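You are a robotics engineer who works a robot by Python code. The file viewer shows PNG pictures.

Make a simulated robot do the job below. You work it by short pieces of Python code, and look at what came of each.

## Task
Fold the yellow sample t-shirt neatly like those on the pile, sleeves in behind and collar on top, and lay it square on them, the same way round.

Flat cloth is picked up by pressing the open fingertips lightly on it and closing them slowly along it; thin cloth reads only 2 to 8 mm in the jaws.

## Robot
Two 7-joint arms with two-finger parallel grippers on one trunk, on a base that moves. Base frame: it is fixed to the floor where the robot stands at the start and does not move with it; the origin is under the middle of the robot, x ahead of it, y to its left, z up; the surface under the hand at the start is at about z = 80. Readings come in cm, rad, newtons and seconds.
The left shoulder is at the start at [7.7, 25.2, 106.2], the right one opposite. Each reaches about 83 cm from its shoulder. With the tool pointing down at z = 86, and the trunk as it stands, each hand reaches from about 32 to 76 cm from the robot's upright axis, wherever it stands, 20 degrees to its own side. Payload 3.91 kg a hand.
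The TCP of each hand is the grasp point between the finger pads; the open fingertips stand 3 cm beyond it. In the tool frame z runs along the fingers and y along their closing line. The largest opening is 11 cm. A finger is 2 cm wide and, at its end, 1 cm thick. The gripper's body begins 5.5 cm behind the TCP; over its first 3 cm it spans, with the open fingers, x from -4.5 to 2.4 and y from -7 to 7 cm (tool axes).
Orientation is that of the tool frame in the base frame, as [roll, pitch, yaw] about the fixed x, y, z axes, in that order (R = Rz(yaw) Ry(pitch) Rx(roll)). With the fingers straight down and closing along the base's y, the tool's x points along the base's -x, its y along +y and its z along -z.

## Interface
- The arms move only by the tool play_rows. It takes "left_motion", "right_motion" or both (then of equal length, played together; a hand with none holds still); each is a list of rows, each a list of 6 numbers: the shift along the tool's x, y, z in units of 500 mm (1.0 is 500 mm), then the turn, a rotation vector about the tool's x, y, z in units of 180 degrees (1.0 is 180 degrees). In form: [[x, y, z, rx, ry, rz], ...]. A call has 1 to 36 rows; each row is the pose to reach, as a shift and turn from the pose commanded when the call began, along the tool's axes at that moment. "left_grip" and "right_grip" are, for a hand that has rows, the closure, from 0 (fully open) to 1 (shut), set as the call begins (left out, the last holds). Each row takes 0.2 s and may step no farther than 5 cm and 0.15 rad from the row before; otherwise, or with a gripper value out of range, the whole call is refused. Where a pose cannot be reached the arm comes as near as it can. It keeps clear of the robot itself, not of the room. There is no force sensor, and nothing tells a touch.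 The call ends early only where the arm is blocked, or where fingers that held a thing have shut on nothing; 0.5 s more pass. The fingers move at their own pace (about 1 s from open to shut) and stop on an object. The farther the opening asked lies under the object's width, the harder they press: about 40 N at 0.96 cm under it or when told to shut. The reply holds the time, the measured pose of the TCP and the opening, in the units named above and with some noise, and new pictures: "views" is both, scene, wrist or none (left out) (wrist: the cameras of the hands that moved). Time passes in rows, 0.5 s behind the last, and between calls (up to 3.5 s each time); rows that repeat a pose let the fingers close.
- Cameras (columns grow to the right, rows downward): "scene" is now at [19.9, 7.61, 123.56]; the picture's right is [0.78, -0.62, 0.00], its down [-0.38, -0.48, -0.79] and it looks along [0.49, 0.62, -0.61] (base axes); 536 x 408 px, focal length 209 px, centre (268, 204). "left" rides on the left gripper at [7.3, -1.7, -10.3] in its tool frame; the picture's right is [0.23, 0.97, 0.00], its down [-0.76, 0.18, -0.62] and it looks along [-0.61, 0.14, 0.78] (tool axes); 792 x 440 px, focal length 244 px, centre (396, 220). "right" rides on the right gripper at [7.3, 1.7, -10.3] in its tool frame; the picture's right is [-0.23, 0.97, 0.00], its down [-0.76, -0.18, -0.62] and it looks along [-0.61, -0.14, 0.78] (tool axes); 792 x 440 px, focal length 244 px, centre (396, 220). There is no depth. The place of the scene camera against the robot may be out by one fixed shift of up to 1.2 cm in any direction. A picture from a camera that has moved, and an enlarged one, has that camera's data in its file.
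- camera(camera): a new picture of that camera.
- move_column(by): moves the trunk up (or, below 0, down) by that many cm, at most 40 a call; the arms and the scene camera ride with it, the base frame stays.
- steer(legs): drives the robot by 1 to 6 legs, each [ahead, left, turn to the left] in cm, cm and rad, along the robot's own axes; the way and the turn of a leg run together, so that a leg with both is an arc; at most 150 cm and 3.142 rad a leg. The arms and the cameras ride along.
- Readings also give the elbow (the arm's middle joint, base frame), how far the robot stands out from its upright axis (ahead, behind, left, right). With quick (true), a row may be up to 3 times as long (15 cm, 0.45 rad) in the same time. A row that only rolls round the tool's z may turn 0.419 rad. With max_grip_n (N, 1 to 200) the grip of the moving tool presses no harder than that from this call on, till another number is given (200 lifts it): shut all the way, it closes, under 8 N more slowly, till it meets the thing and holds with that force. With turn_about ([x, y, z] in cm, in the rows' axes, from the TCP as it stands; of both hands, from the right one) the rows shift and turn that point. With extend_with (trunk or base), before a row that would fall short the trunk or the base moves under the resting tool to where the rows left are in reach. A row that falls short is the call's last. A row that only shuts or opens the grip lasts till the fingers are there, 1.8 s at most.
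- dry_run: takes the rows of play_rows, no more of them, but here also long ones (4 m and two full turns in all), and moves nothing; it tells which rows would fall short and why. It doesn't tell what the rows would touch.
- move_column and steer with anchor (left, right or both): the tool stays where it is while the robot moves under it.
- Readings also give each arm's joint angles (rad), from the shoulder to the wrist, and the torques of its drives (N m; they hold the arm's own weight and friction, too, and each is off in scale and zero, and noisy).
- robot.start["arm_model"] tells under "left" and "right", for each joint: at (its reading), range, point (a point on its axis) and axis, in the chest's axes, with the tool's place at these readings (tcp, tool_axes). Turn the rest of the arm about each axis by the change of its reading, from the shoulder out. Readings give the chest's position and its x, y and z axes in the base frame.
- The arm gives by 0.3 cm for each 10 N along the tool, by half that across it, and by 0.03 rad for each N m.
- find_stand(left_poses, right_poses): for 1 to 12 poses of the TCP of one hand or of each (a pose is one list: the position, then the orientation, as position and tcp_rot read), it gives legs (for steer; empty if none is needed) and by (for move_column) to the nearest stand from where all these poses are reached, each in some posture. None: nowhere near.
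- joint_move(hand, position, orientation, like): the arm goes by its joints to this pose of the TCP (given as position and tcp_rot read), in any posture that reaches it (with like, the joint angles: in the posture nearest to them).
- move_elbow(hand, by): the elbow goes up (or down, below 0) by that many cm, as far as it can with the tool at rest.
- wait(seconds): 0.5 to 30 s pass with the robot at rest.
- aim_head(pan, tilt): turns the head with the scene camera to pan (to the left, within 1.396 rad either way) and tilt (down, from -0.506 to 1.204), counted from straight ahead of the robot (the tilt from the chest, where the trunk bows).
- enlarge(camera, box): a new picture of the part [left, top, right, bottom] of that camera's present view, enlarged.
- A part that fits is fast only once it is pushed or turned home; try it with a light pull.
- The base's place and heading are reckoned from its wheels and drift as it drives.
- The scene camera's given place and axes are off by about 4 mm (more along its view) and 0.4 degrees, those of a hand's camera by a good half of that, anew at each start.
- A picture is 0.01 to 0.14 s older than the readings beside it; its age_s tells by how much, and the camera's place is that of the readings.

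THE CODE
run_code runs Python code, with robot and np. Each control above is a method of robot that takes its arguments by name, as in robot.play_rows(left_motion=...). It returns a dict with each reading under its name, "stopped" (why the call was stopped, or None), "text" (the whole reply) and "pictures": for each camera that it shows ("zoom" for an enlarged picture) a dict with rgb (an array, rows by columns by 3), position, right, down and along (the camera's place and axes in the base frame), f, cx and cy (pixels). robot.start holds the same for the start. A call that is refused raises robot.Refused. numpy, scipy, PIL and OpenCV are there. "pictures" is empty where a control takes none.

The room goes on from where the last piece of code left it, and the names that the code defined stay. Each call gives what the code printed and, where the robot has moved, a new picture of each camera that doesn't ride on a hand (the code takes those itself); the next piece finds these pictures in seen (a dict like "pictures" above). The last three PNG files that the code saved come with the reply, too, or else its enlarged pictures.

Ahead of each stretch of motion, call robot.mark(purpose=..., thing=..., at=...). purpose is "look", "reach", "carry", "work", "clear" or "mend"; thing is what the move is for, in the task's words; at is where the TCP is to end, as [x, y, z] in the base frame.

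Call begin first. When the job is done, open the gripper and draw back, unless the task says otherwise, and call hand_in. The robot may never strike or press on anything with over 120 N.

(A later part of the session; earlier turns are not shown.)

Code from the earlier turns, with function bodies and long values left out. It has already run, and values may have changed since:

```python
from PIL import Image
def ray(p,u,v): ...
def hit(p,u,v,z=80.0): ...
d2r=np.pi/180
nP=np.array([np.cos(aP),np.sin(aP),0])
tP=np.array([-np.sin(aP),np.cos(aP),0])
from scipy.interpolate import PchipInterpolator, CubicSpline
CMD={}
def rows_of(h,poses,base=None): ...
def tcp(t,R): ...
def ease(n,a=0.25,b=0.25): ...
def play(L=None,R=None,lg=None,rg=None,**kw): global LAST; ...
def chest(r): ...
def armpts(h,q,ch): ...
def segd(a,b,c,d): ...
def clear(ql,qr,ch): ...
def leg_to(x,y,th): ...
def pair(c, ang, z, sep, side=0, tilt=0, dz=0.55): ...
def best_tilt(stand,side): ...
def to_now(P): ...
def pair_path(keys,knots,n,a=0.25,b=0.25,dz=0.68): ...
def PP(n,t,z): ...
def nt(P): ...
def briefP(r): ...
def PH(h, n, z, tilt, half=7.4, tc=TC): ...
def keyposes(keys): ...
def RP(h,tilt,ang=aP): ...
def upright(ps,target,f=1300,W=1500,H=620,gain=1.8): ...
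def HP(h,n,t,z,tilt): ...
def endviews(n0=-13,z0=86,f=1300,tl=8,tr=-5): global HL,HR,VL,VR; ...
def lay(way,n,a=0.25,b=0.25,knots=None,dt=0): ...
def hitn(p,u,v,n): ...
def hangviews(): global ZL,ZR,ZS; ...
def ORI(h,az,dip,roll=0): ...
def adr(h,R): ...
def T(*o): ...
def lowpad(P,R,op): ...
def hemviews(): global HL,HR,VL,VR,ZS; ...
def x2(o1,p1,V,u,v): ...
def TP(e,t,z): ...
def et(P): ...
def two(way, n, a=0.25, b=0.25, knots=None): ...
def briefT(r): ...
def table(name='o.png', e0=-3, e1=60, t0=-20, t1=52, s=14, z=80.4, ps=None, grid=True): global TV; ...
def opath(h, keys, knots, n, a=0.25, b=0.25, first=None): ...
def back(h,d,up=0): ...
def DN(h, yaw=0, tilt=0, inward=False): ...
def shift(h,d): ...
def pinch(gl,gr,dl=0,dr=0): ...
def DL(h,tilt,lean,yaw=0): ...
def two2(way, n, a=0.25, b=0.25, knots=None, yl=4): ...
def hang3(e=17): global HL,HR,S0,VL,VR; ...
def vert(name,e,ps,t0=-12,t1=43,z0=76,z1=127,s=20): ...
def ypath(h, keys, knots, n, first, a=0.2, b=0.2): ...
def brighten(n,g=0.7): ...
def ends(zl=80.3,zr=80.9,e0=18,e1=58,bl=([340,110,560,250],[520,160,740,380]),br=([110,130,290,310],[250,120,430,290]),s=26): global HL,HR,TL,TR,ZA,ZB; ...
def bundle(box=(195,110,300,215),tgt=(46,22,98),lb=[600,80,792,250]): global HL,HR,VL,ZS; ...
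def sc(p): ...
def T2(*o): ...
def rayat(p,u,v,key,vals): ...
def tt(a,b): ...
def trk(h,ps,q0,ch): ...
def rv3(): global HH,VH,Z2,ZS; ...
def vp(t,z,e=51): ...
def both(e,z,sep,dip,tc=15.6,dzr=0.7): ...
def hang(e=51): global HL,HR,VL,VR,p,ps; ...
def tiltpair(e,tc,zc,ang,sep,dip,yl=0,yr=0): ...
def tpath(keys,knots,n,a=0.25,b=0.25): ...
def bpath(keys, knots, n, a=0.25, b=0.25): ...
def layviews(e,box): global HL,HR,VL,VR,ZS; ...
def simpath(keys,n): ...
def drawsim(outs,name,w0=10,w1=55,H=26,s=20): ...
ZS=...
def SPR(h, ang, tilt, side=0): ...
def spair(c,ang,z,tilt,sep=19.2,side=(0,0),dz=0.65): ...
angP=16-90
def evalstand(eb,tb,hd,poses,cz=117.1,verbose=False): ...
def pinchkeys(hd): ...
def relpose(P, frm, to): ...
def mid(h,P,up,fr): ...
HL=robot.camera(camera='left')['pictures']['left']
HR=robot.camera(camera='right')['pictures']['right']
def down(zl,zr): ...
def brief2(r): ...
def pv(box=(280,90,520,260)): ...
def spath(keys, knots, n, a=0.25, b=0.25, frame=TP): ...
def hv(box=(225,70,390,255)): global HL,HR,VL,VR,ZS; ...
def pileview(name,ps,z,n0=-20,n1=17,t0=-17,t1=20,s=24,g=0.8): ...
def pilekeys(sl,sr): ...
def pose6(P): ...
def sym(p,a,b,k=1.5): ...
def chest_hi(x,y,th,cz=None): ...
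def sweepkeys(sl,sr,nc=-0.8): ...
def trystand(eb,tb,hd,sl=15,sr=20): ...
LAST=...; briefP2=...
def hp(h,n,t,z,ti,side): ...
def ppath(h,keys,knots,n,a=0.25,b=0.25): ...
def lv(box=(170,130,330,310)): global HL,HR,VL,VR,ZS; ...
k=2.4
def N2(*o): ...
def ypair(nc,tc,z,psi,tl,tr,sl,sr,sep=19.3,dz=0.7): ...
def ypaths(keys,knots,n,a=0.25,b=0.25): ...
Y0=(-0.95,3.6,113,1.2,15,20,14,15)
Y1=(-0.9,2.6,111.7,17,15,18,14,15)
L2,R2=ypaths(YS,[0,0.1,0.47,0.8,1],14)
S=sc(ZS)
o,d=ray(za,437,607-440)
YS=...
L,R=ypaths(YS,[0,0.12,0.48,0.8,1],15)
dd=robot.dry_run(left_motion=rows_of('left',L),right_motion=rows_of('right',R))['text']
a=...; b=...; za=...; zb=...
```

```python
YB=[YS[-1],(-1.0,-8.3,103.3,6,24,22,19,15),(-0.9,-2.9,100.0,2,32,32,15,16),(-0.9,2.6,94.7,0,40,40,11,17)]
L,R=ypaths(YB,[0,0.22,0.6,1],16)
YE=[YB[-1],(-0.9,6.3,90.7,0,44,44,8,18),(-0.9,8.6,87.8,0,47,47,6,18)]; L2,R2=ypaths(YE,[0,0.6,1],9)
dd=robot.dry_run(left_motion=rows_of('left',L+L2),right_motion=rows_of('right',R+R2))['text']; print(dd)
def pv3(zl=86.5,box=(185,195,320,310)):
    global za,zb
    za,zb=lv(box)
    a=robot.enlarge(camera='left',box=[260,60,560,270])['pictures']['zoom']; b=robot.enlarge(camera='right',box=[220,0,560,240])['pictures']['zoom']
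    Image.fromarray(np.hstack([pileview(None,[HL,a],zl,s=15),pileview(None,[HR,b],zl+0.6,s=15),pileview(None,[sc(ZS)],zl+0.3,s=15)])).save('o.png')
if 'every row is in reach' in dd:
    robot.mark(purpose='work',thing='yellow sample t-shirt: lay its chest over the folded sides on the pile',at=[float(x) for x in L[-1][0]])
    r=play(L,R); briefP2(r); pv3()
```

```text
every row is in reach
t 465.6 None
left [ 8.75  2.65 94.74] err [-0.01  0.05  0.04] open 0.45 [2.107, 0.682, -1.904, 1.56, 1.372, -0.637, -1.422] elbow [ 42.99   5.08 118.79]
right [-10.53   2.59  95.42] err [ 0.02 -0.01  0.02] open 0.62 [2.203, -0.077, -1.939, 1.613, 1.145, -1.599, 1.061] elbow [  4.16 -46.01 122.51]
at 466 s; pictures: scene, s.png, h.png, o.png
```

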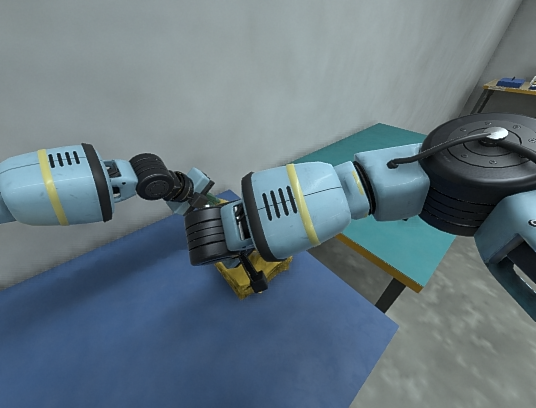

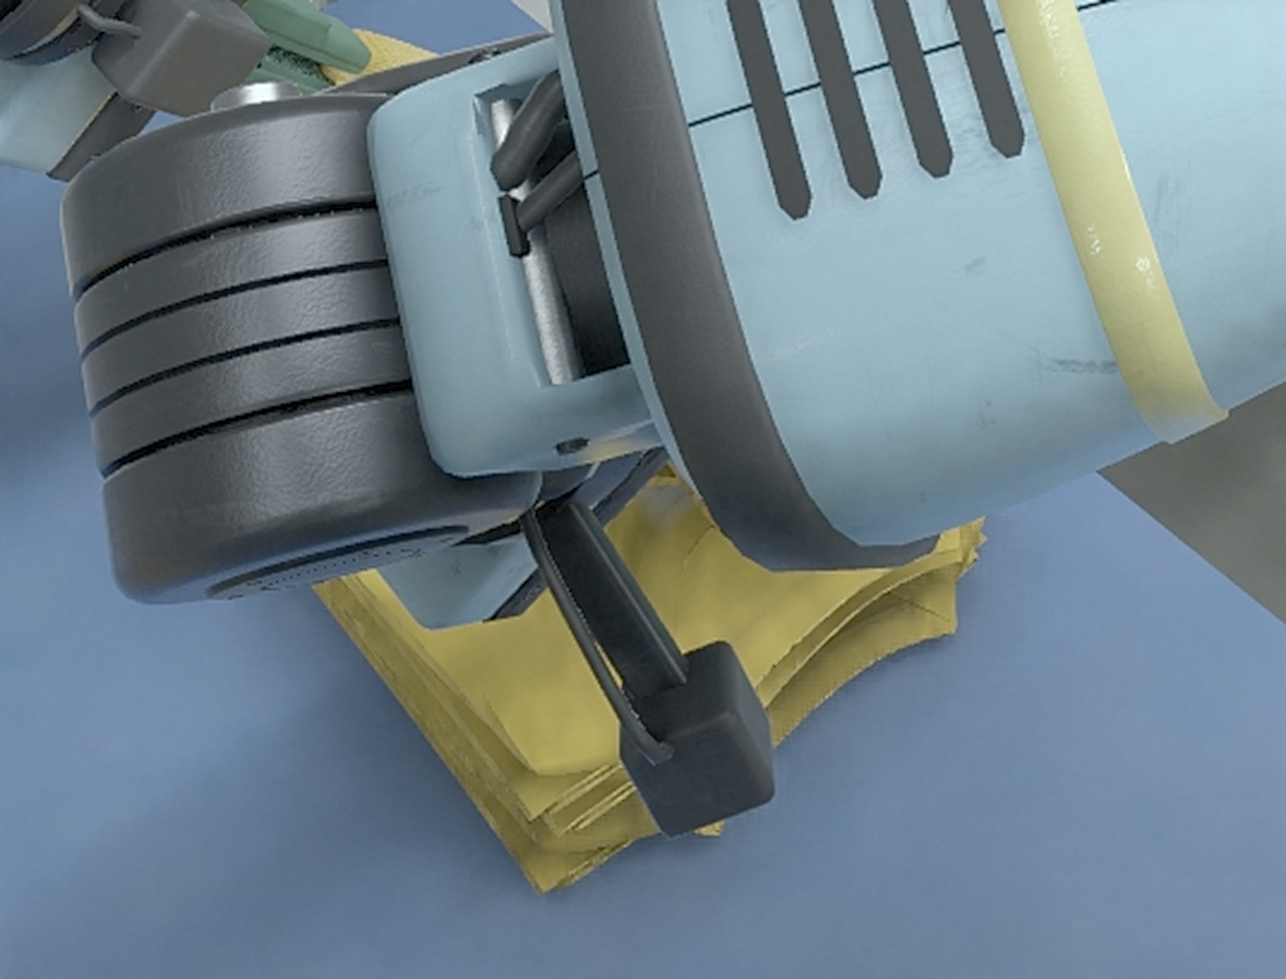

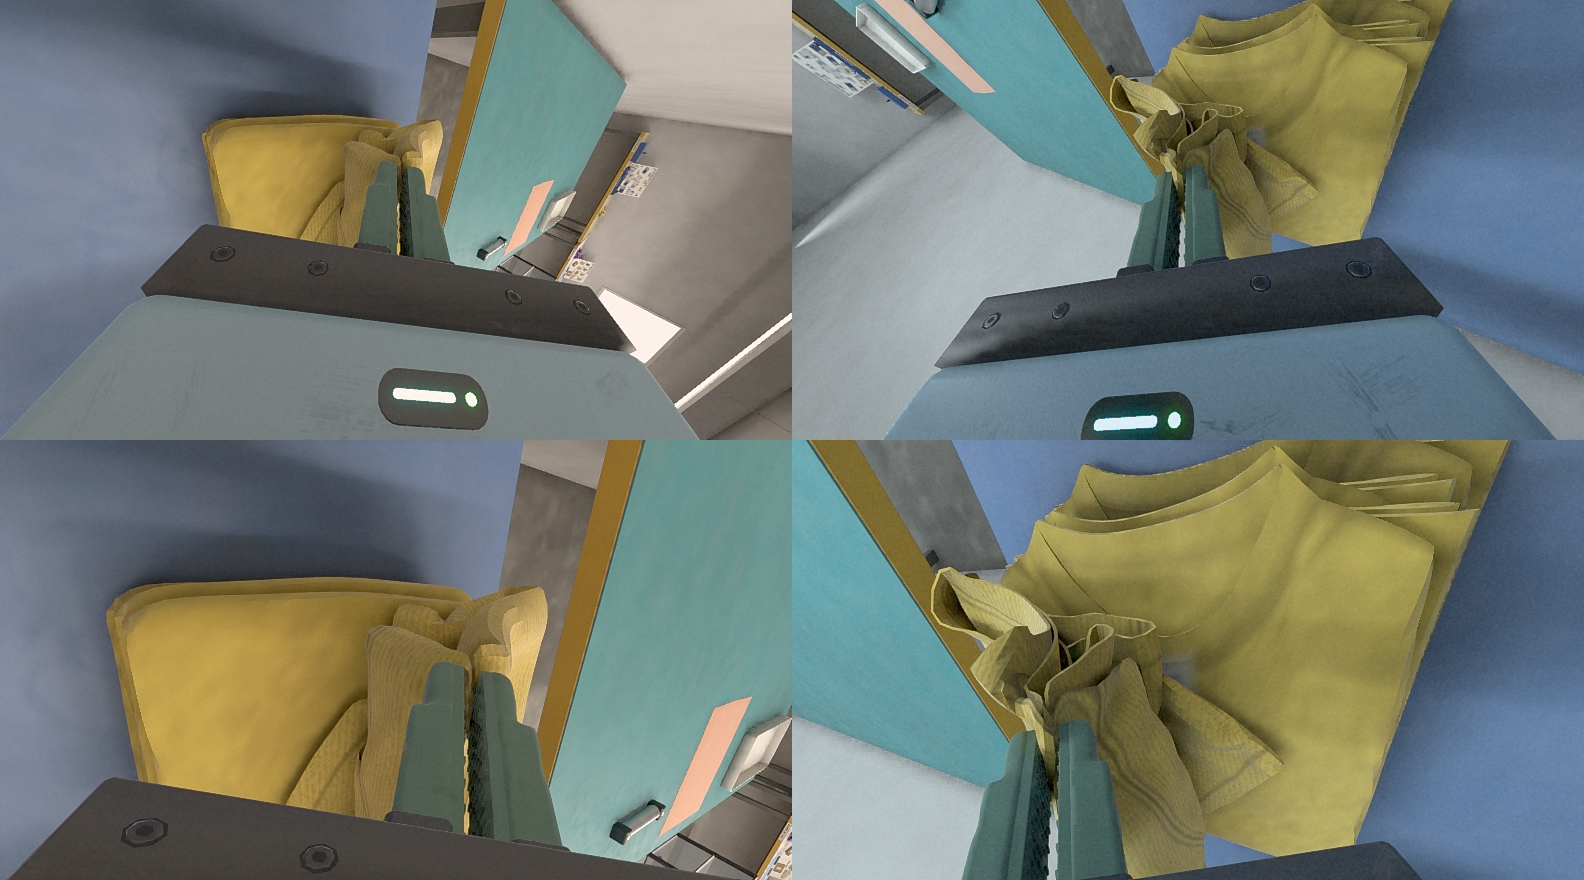

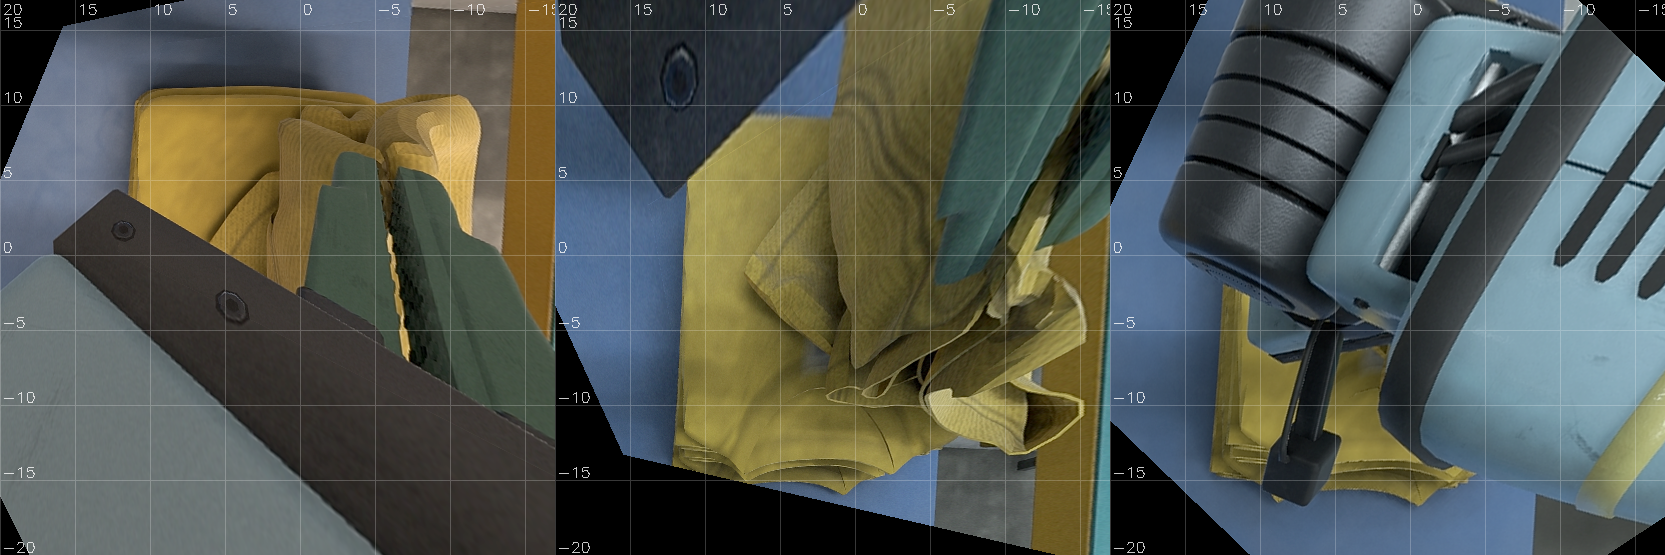

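```python
YE=[YB[-1],(-0.9,2.8,92.4,0,48,47,10,17),(-0.9,3.8,91.1,0,50,48,9,17),(-0.9,6.7,89.8,0,50,48,7,18),(-0.9,8.5,88.2,0,50,47,6,18)]
L,R=ypaths(YE,[0,0.24,0.42,0.76,1],14)
dd=robot.dry_run(left_motion=rows_of('left',L),right_motion=rows_of('right',R))['text']; print(dd)
if 'every row is in reach' in dd:
    robot.mark(purpose='carry',thing='yellow sample t-shirt: set it square on the pile',at=[float(x) for x in L[-1][0]])
    r=play(L,R); briefP2(r); pv3(87.0)
```

```text
every row is in reach
t 468.8 None
left [ 8.73  8.54 88.15] err [-0.02  0.03 -0.05] open 0.42 [1.962, 0.89, -1.958, 1.679, 1.272, -0.297, -1.428] elbow [ 43.08  11.95 114.6 ]
right [-10.6    8.42  88.93] err [-0.01 -0.09  0.03] open 0.62 [2.026, -0.29, -2.011, 1.489, 1.021, -1.74, 1.215] elbow [  7.74 -40.09 116.21]
at 472 s; pictures: scene, s.png, h.png, o.png
```

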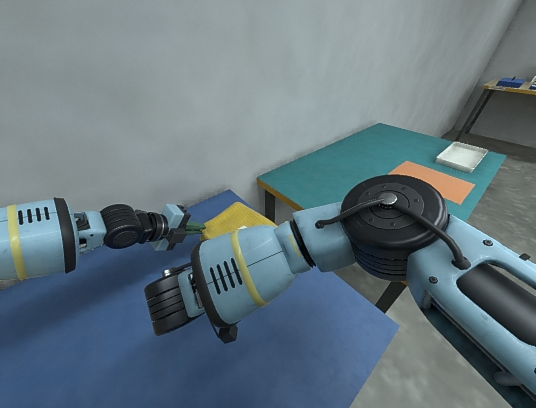

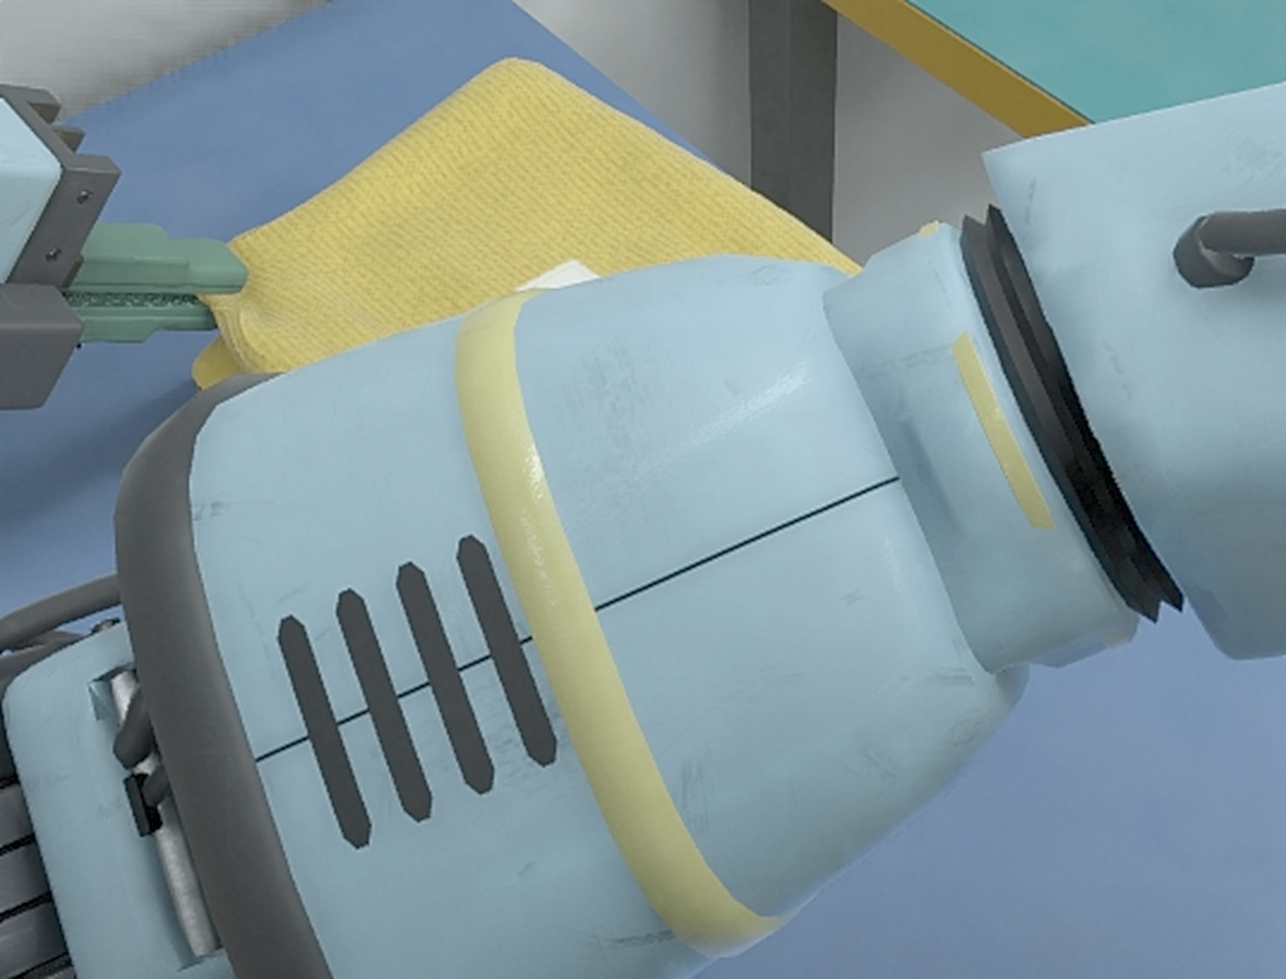

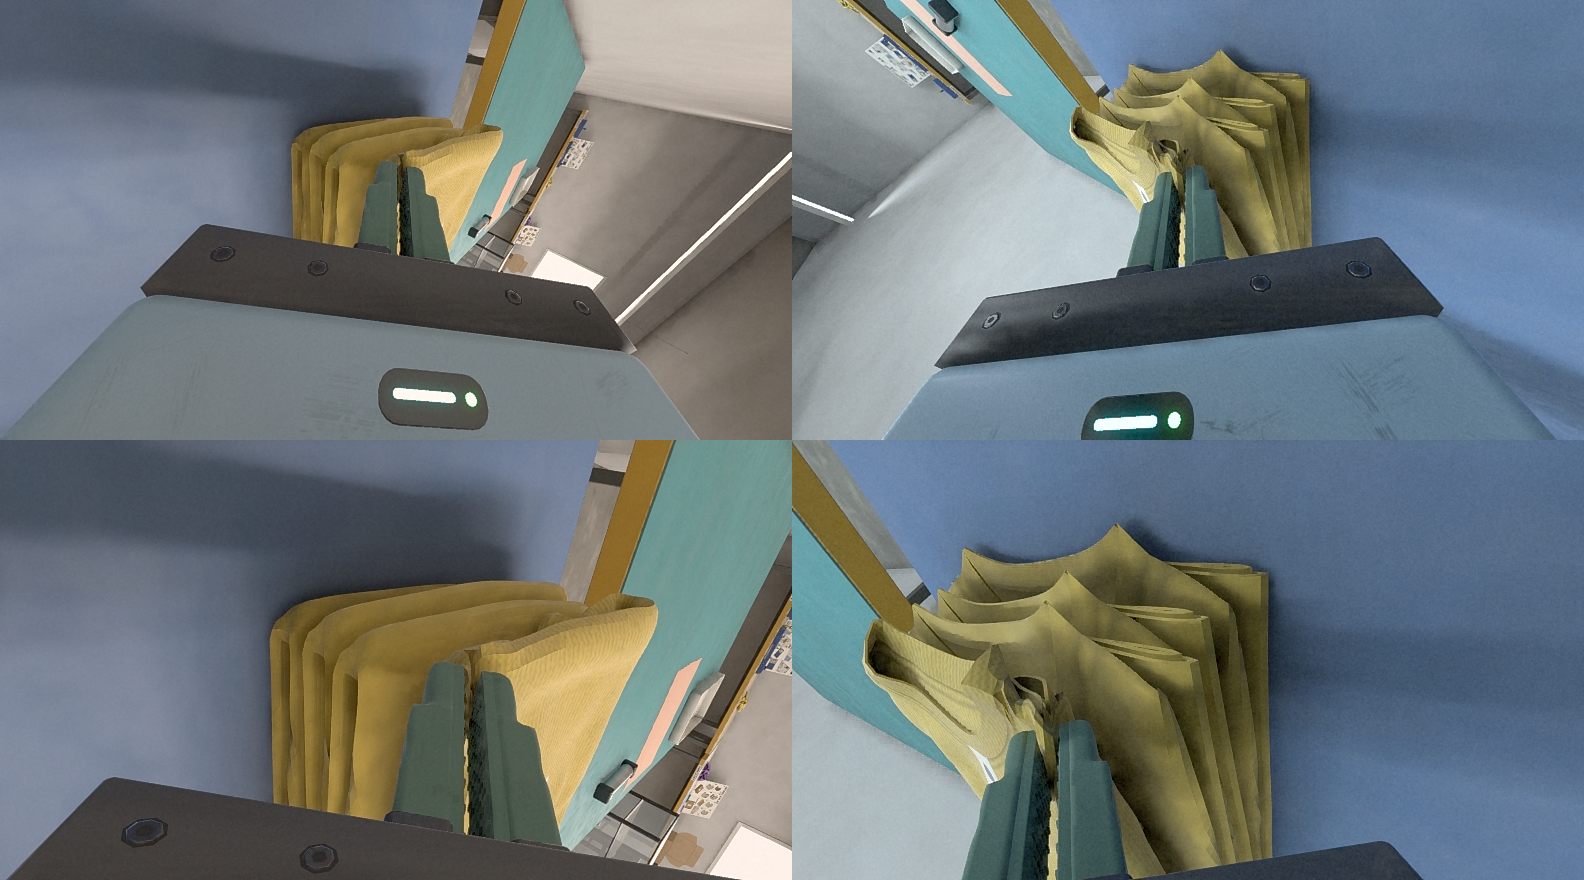

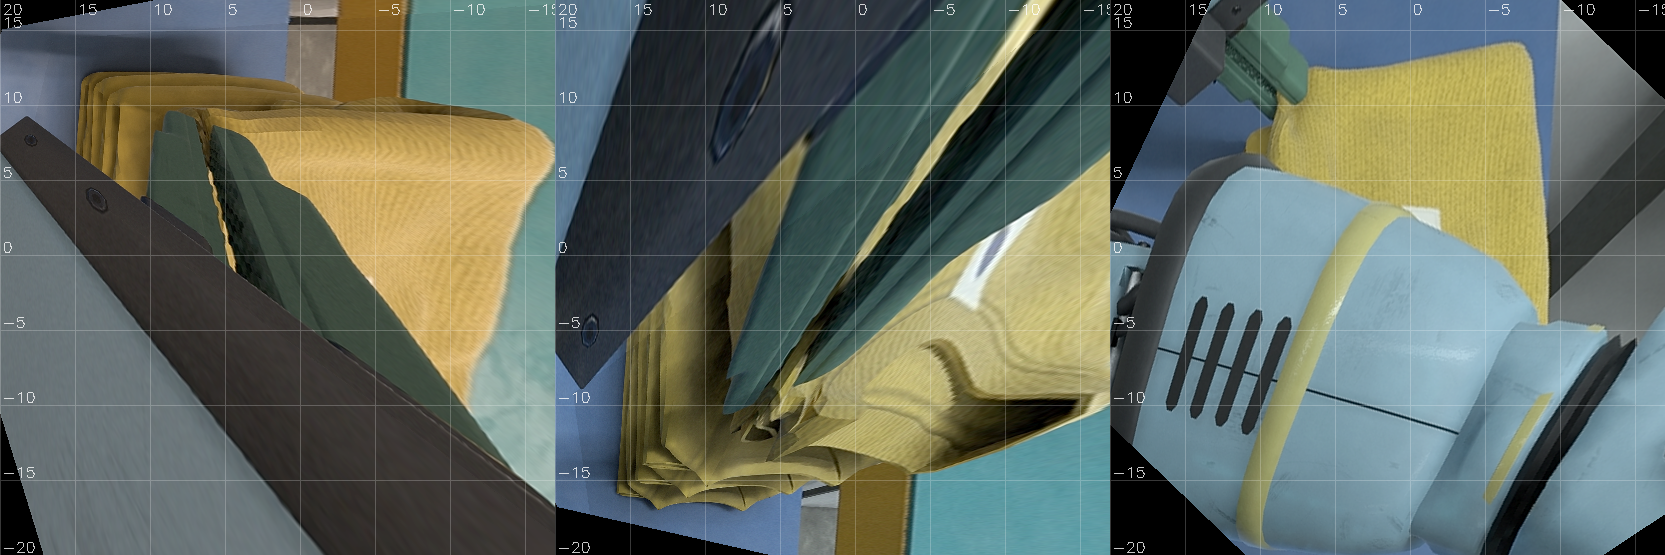

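```python
pv3(87.0,(185,195,320,310))
```

```text
at 478 s; pictures: s.png, h.png, o.png
```

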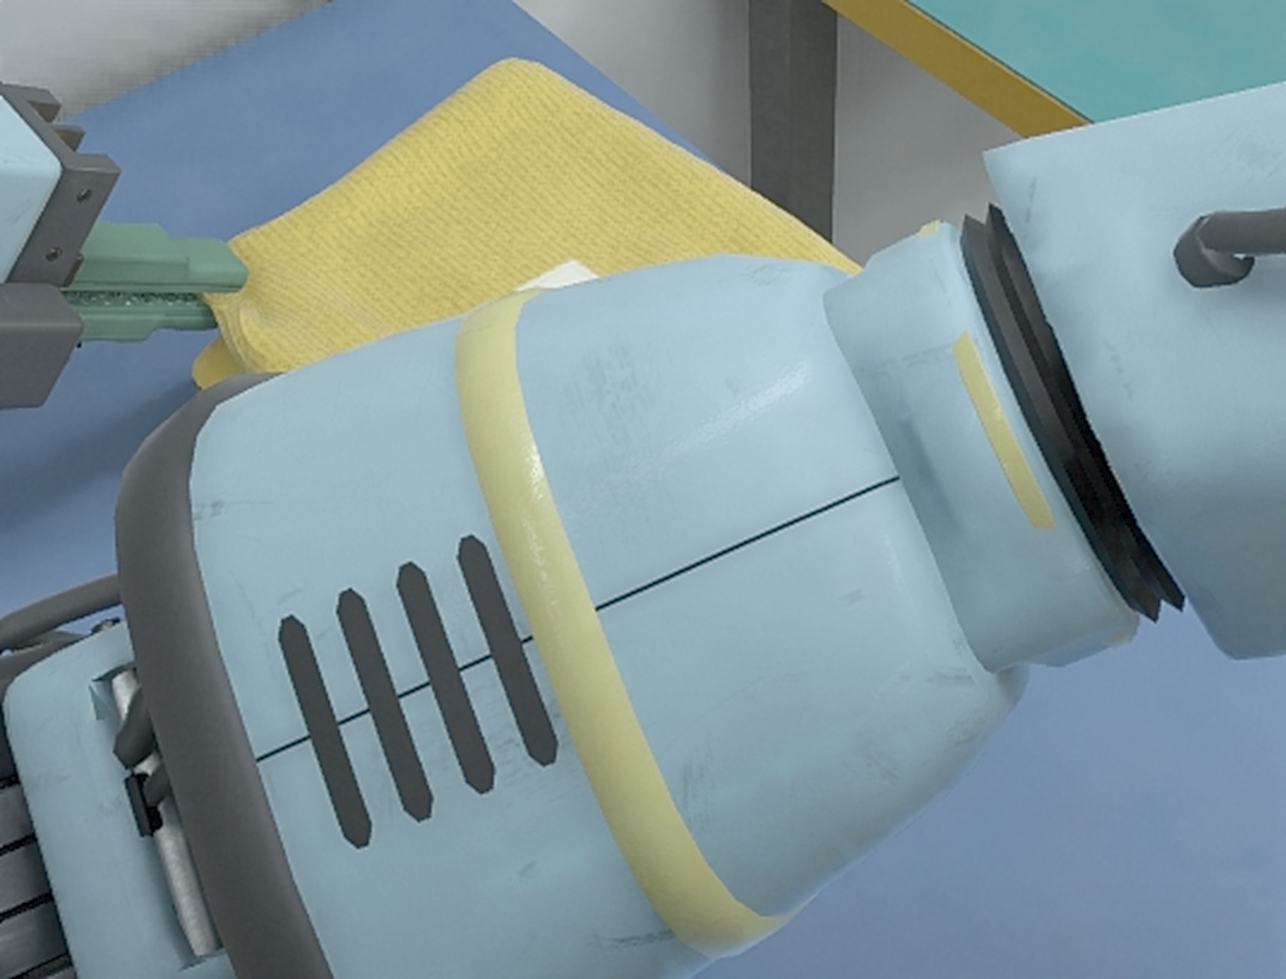

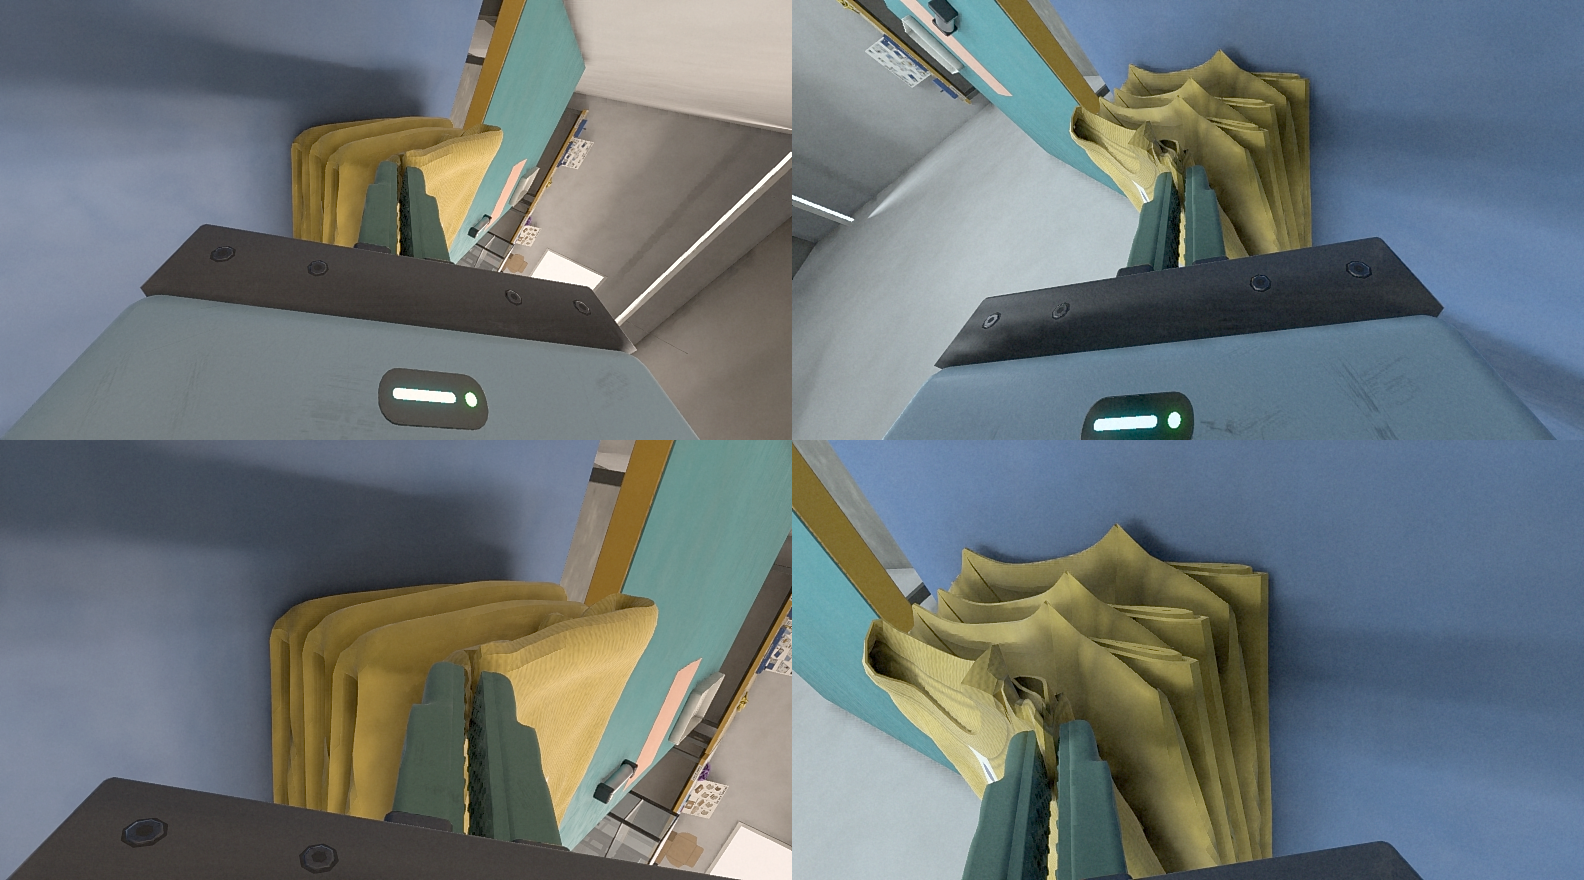

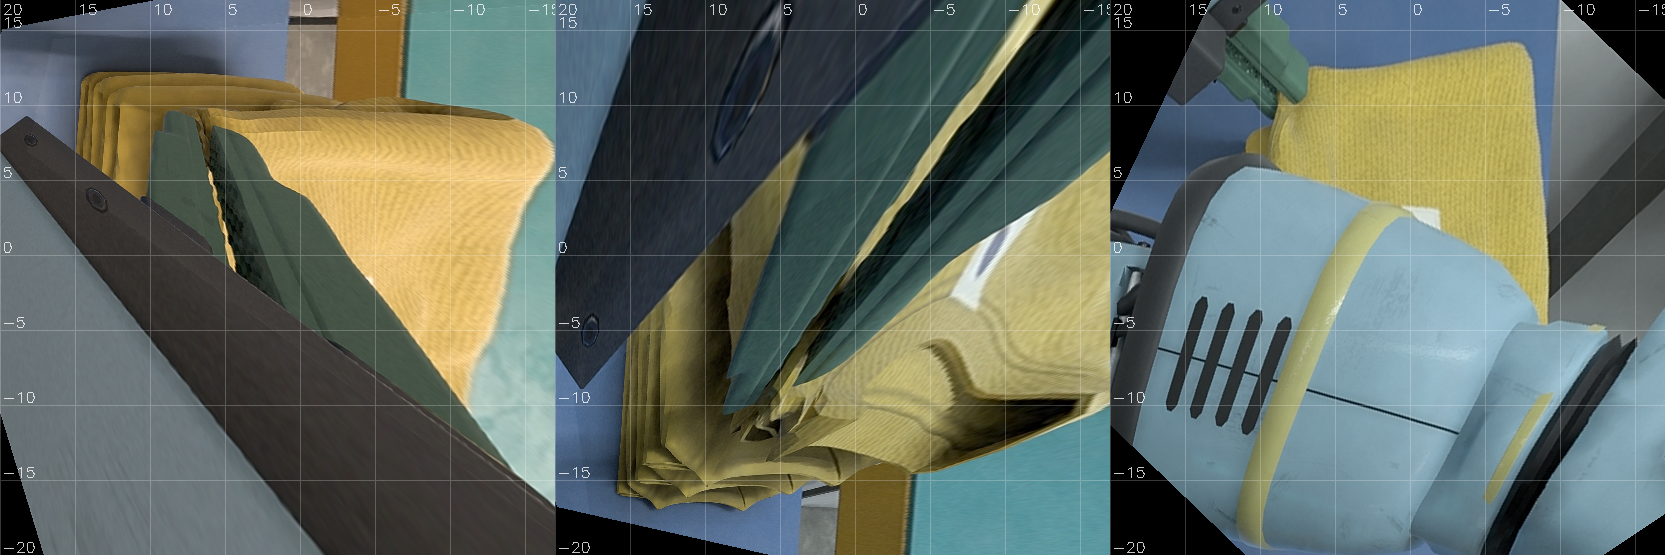

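```python
print(N2((sc(ZS),515/2.4,60/2.4),(za,655,603-440)))
print(N2((sc(ZS),520/2.4,62/2.4),(za,648,598-440)))
# far fold shoulder corner ray in right cam
for z in (87,88,89,90,91,92):
    print(z,nt(hit(zb,868-792,635-440,z)),nt(hit(zb,872-792,675-440,z)), nt(hit(sc(ZS),935/2.4,222/2.4,z)), nt(hit(sc(ZS),860/2.4,272/2.4,z)))
a=robot.enlarge(camera='right',box=[260,80,440,220])['pictures']['zoom']; b=robot.enlarge(camera='left',box=[350,100,530,240])['pictures']['zoom']
Image.fromarray(np.hstack([a['rgb'],b['rgb']])).save('h.png'); Image.fromarray(brighten('h.png',0.7)).save('h.png'); print(a['rgb'].shape)
```

```text
(array([10.9 , -5.62, 89.62]), [[0.5, 3.2], [6.4, -2.2]])
(array([11.03, -5.93, 89.17]), [[0.6, 4.1], [8.0, -2.7]])
87 [-12.79 -11.03  87.  ] [ -8.17 -20.25  87.  ] [ -4.56 -13.1   87.  ] [-4.44 -9.19 87.  ]
88 [-13.79  -6.73  88.  ] [ -9.82 -14.66  88.  ] [ -5.23 -12.28  88.  ] [-5.1  -8.45 88.  ]
89 [-14.8   -2.44  89.  ] [-11.48  -9.07  89.  ] [ -5.89 -11.46  89.  ] [-5.77 -7.72 89.  ]
90 [-15.8    1.85  90.  ] [-13.13  -3.48  90.  ] [ -6.56 -10.64  90.  ] [-6.44 -6.98 90.  ]
91 [-16.81   6.14  91.  ] [-14.79   2.11  91.  ] [-7.22 -9.82 91.  ] [-7.11 -6.25 91.  ]
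92 [-17.82  10.43  92.  ] [-16.45   7.7   92.  ] [-7.89 -9.   92.  ] [-7.77 -5.51 92.  ]
(440, 792, 3)
at 482 s; pictures: h.png
```

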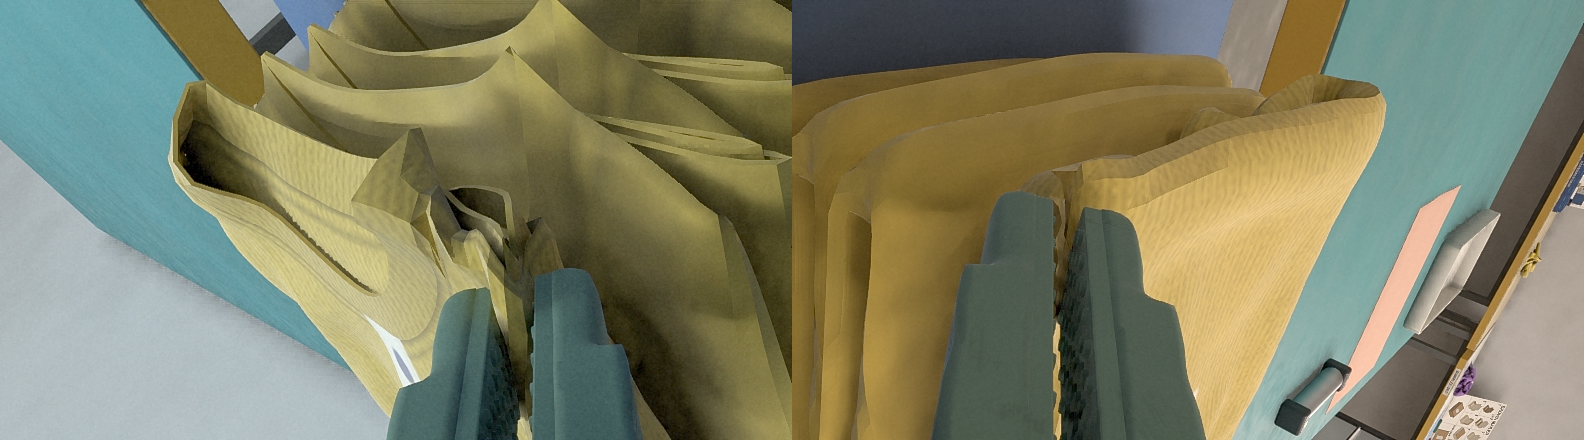

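```python
keys=[(-0.9,8.5,88.2,0,50,47,6,18),(-0.9,9.6,89.3,0,50,47,6,18),(-0.9,12.0,91.6,0,48,45,6,19),(-0.9,13.0,96,0,42,39,6,20),(-0.9,12.5,101,0,34,32,6,20)]
L,R=ypaths(keys,[0,0.12,0.35,0.66,1],11,a=0.3,b=0.25)
L=[CMD['left']]+L; R=[CMD['right']]+R
print(robot.dry_run(left_motion=rows_of('left',L),right_motion=rows_of('right',R))['text'])
for h,P in (('left',L),('right',R)):
    print(np.round(rows_of(h,P),3)[:3])
    print(trk(h,P,LAST[h+'_joint angles'],chest(LAST)))
```

```text
every row is in reach
[[ 0.     0.     0.     0.     0.     0.   ]
 [ 0.     0.001 -0.007  0.     0.     0.   ]
 [ 0.002  0.002 -0.026  0.     0.     0.   ]]
left [ 2.31  0.93 -1.91  1.78  1.62 -0.86 -1.56] err 0.0 elbow [ 42.44  13.72 122.33] lowest 114.5
[ 2.30799038  0.93034175 -1.9134107   1.77526018  1.62391531 -0.8578917  -1.555268  ]
[[ 0.     0.     0.     0.     0.     0.   ]
 [-0.001 -0.    -0.006  0.     0.     0.   ]
 [-0.006 -0.    -0.025  0.     0.     0.   ]]
right [ 2.2  -0.15 -1.66  1.66  1.2  -1.76  1.11] err 0.0 elbow [  5.56 -43.54 122.8 ] lowest 116.2
[ 2.19815179 -0.15475151 -1.65881648  1.65621001  1.20292401 -1.76230253  1.10519642]
at 485 s; pictures: scene
```

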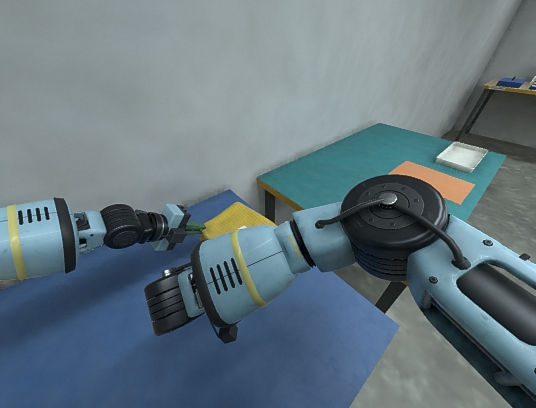

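```python
keys=[(-0.9,8.5,88.2,0,50,47,6,18),(-0.9,9.6,89.3,0,50,47,6,18),(-0.9,12.0,91.6,0,48,45,6,19),(-0.9,13.0,96,0,42,39,6,20)]
L,R=ypaths(keys,[0,0.18,0.52,1],8,a=0.3,b=0.25)
L=[CMD['left']]+L; R=[CMD['right']]+R
robot.mark(purpose='clear',thing='yellow sample t-shirt',at=[float(x) for x in R[-1][0]])
r=play(L,R,lg=0.76,rg=0.76); briefP2(r)
pv3(88.0,(185,195,320,310))
```

```text
t 488.1 None
left [ 8.79 13.03 96.  ] err [0.03 0.04 0.  ] open 2.63 [2.199, 1.007, -1.972, 1.834, 1.491, -0.597, -1.534] elbow [ 42.4   15.92 119.51]
right [-10.58  13.    96.74] err [-0.03 -0.01  0.04] open 2.63 [2.094, -0.244, -1.761, 1.607, 1.077, -1.824, 1.176] elbow [  7.2  -41.19 119.18]
at 488 s; pictures: scene, s.png, h.png, o.png
```

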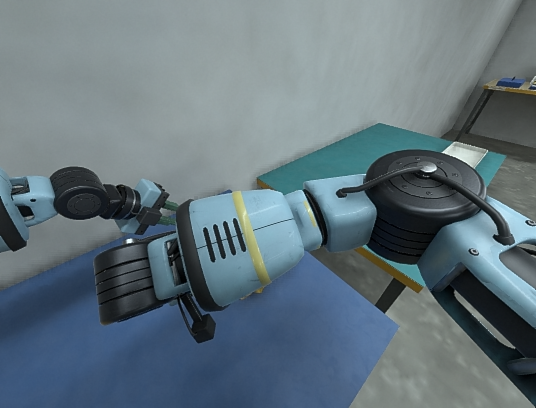

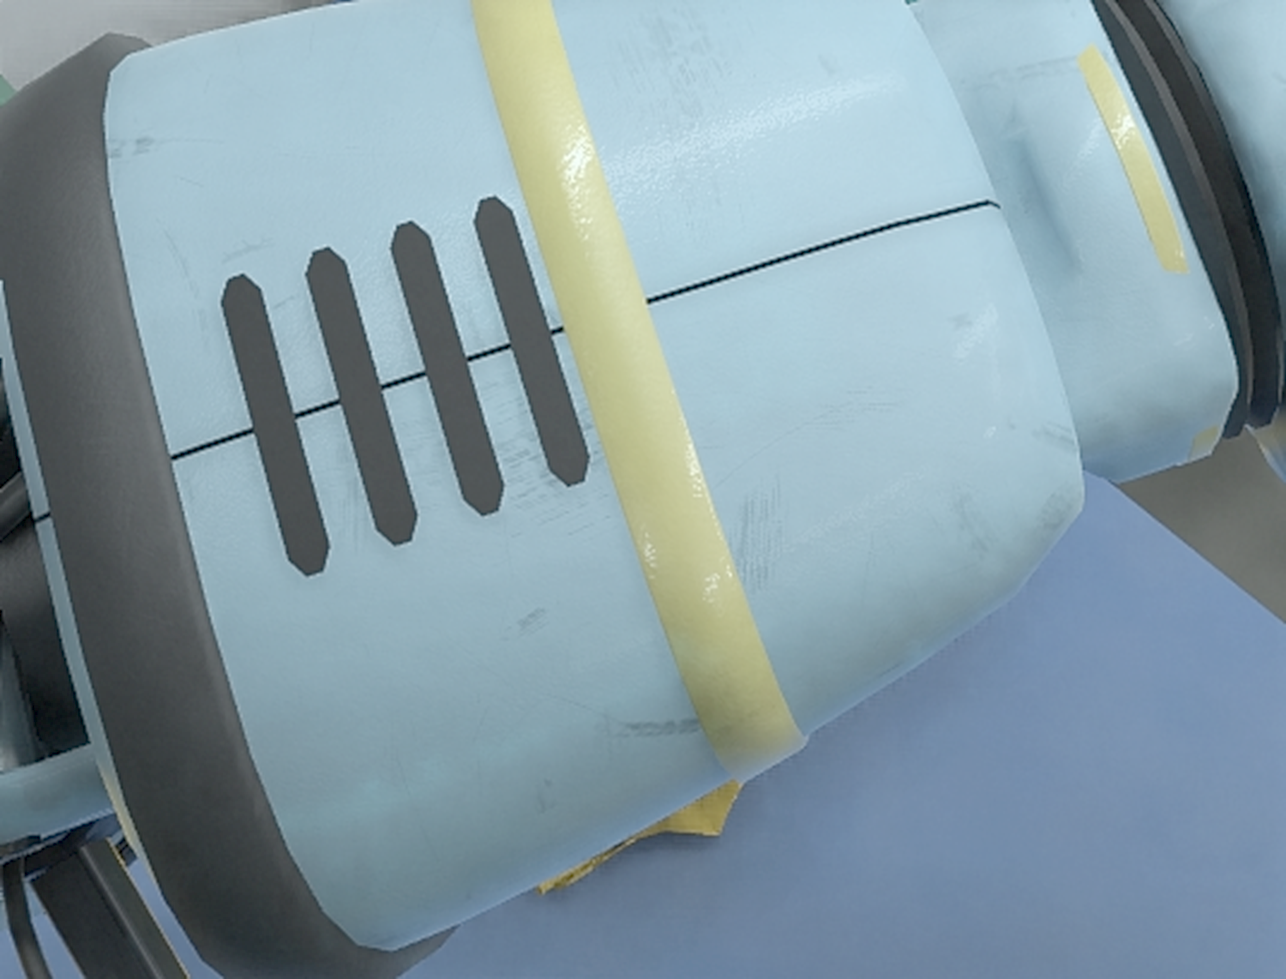

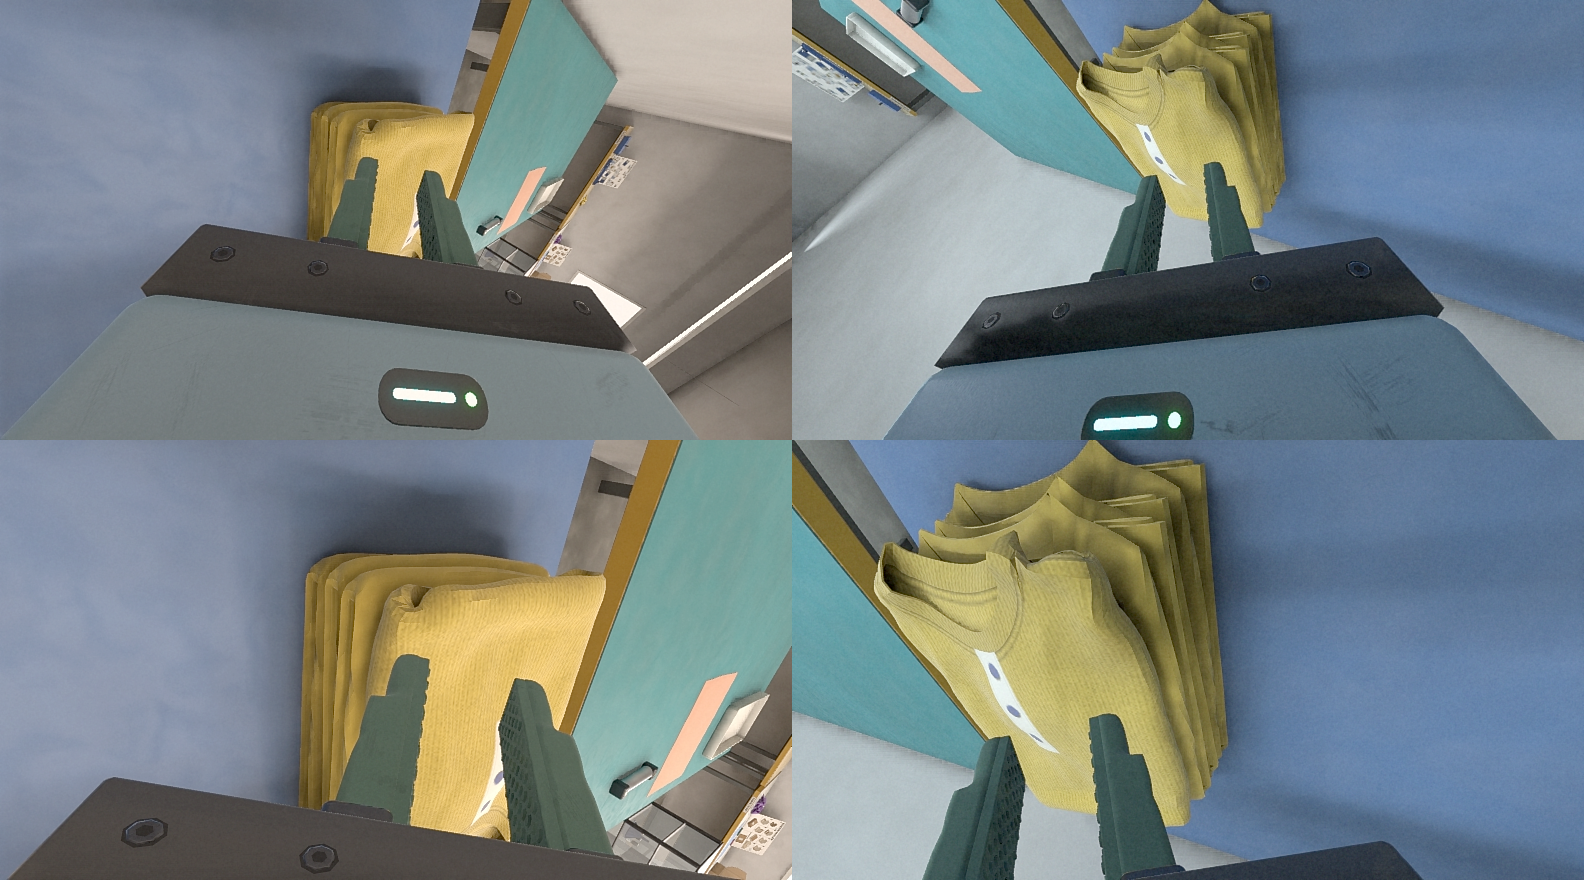

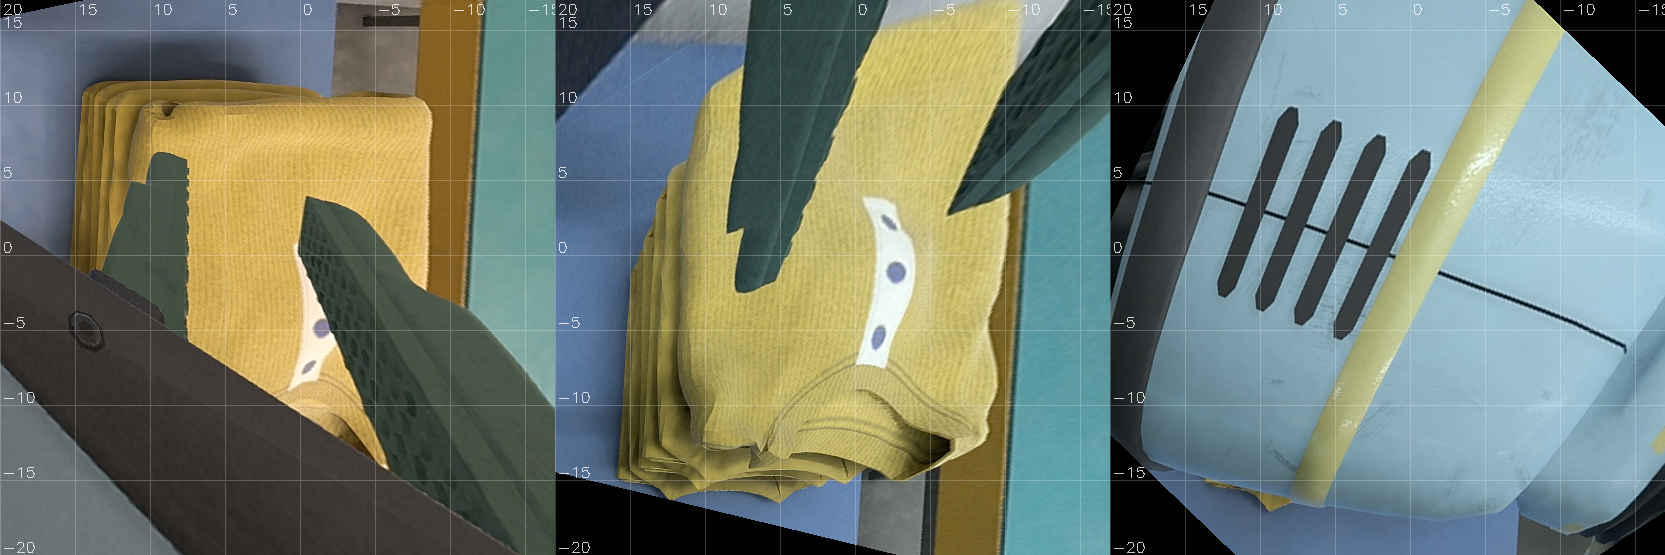

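```python
R1=robot.enlarge(camera='right',box=[230,0,560,240])['pictures']['zoom']; L1=robot.enlarge(camera='left',box=[280,80,520,270])['pictures']['zoom']
R1b=robot.enlarge(camera='right',box=[275,30,495,152])['pictures']['zoom']; L1b=robot.enlarge(camera='left',box=[300,85,490,190])['pictures']['zoom']
HL1,HR1=HL,HR
Image.fromarray(np.vstack([np.hstack([L1['rgb'],R1['rgb']]),np.hstack([L1b['rgb'],R1b['rgb']])])).save('h.png'); Image.fromarray(brighten('h.png',0.75)).save('h.png')
for p in (HL,HR): print(nt(np.array(p['position'])))
```

```text
[ 15.19  23.22 105.55]
[-20.66  22.8  102.94]
at 488 s; pictures: h.png
```

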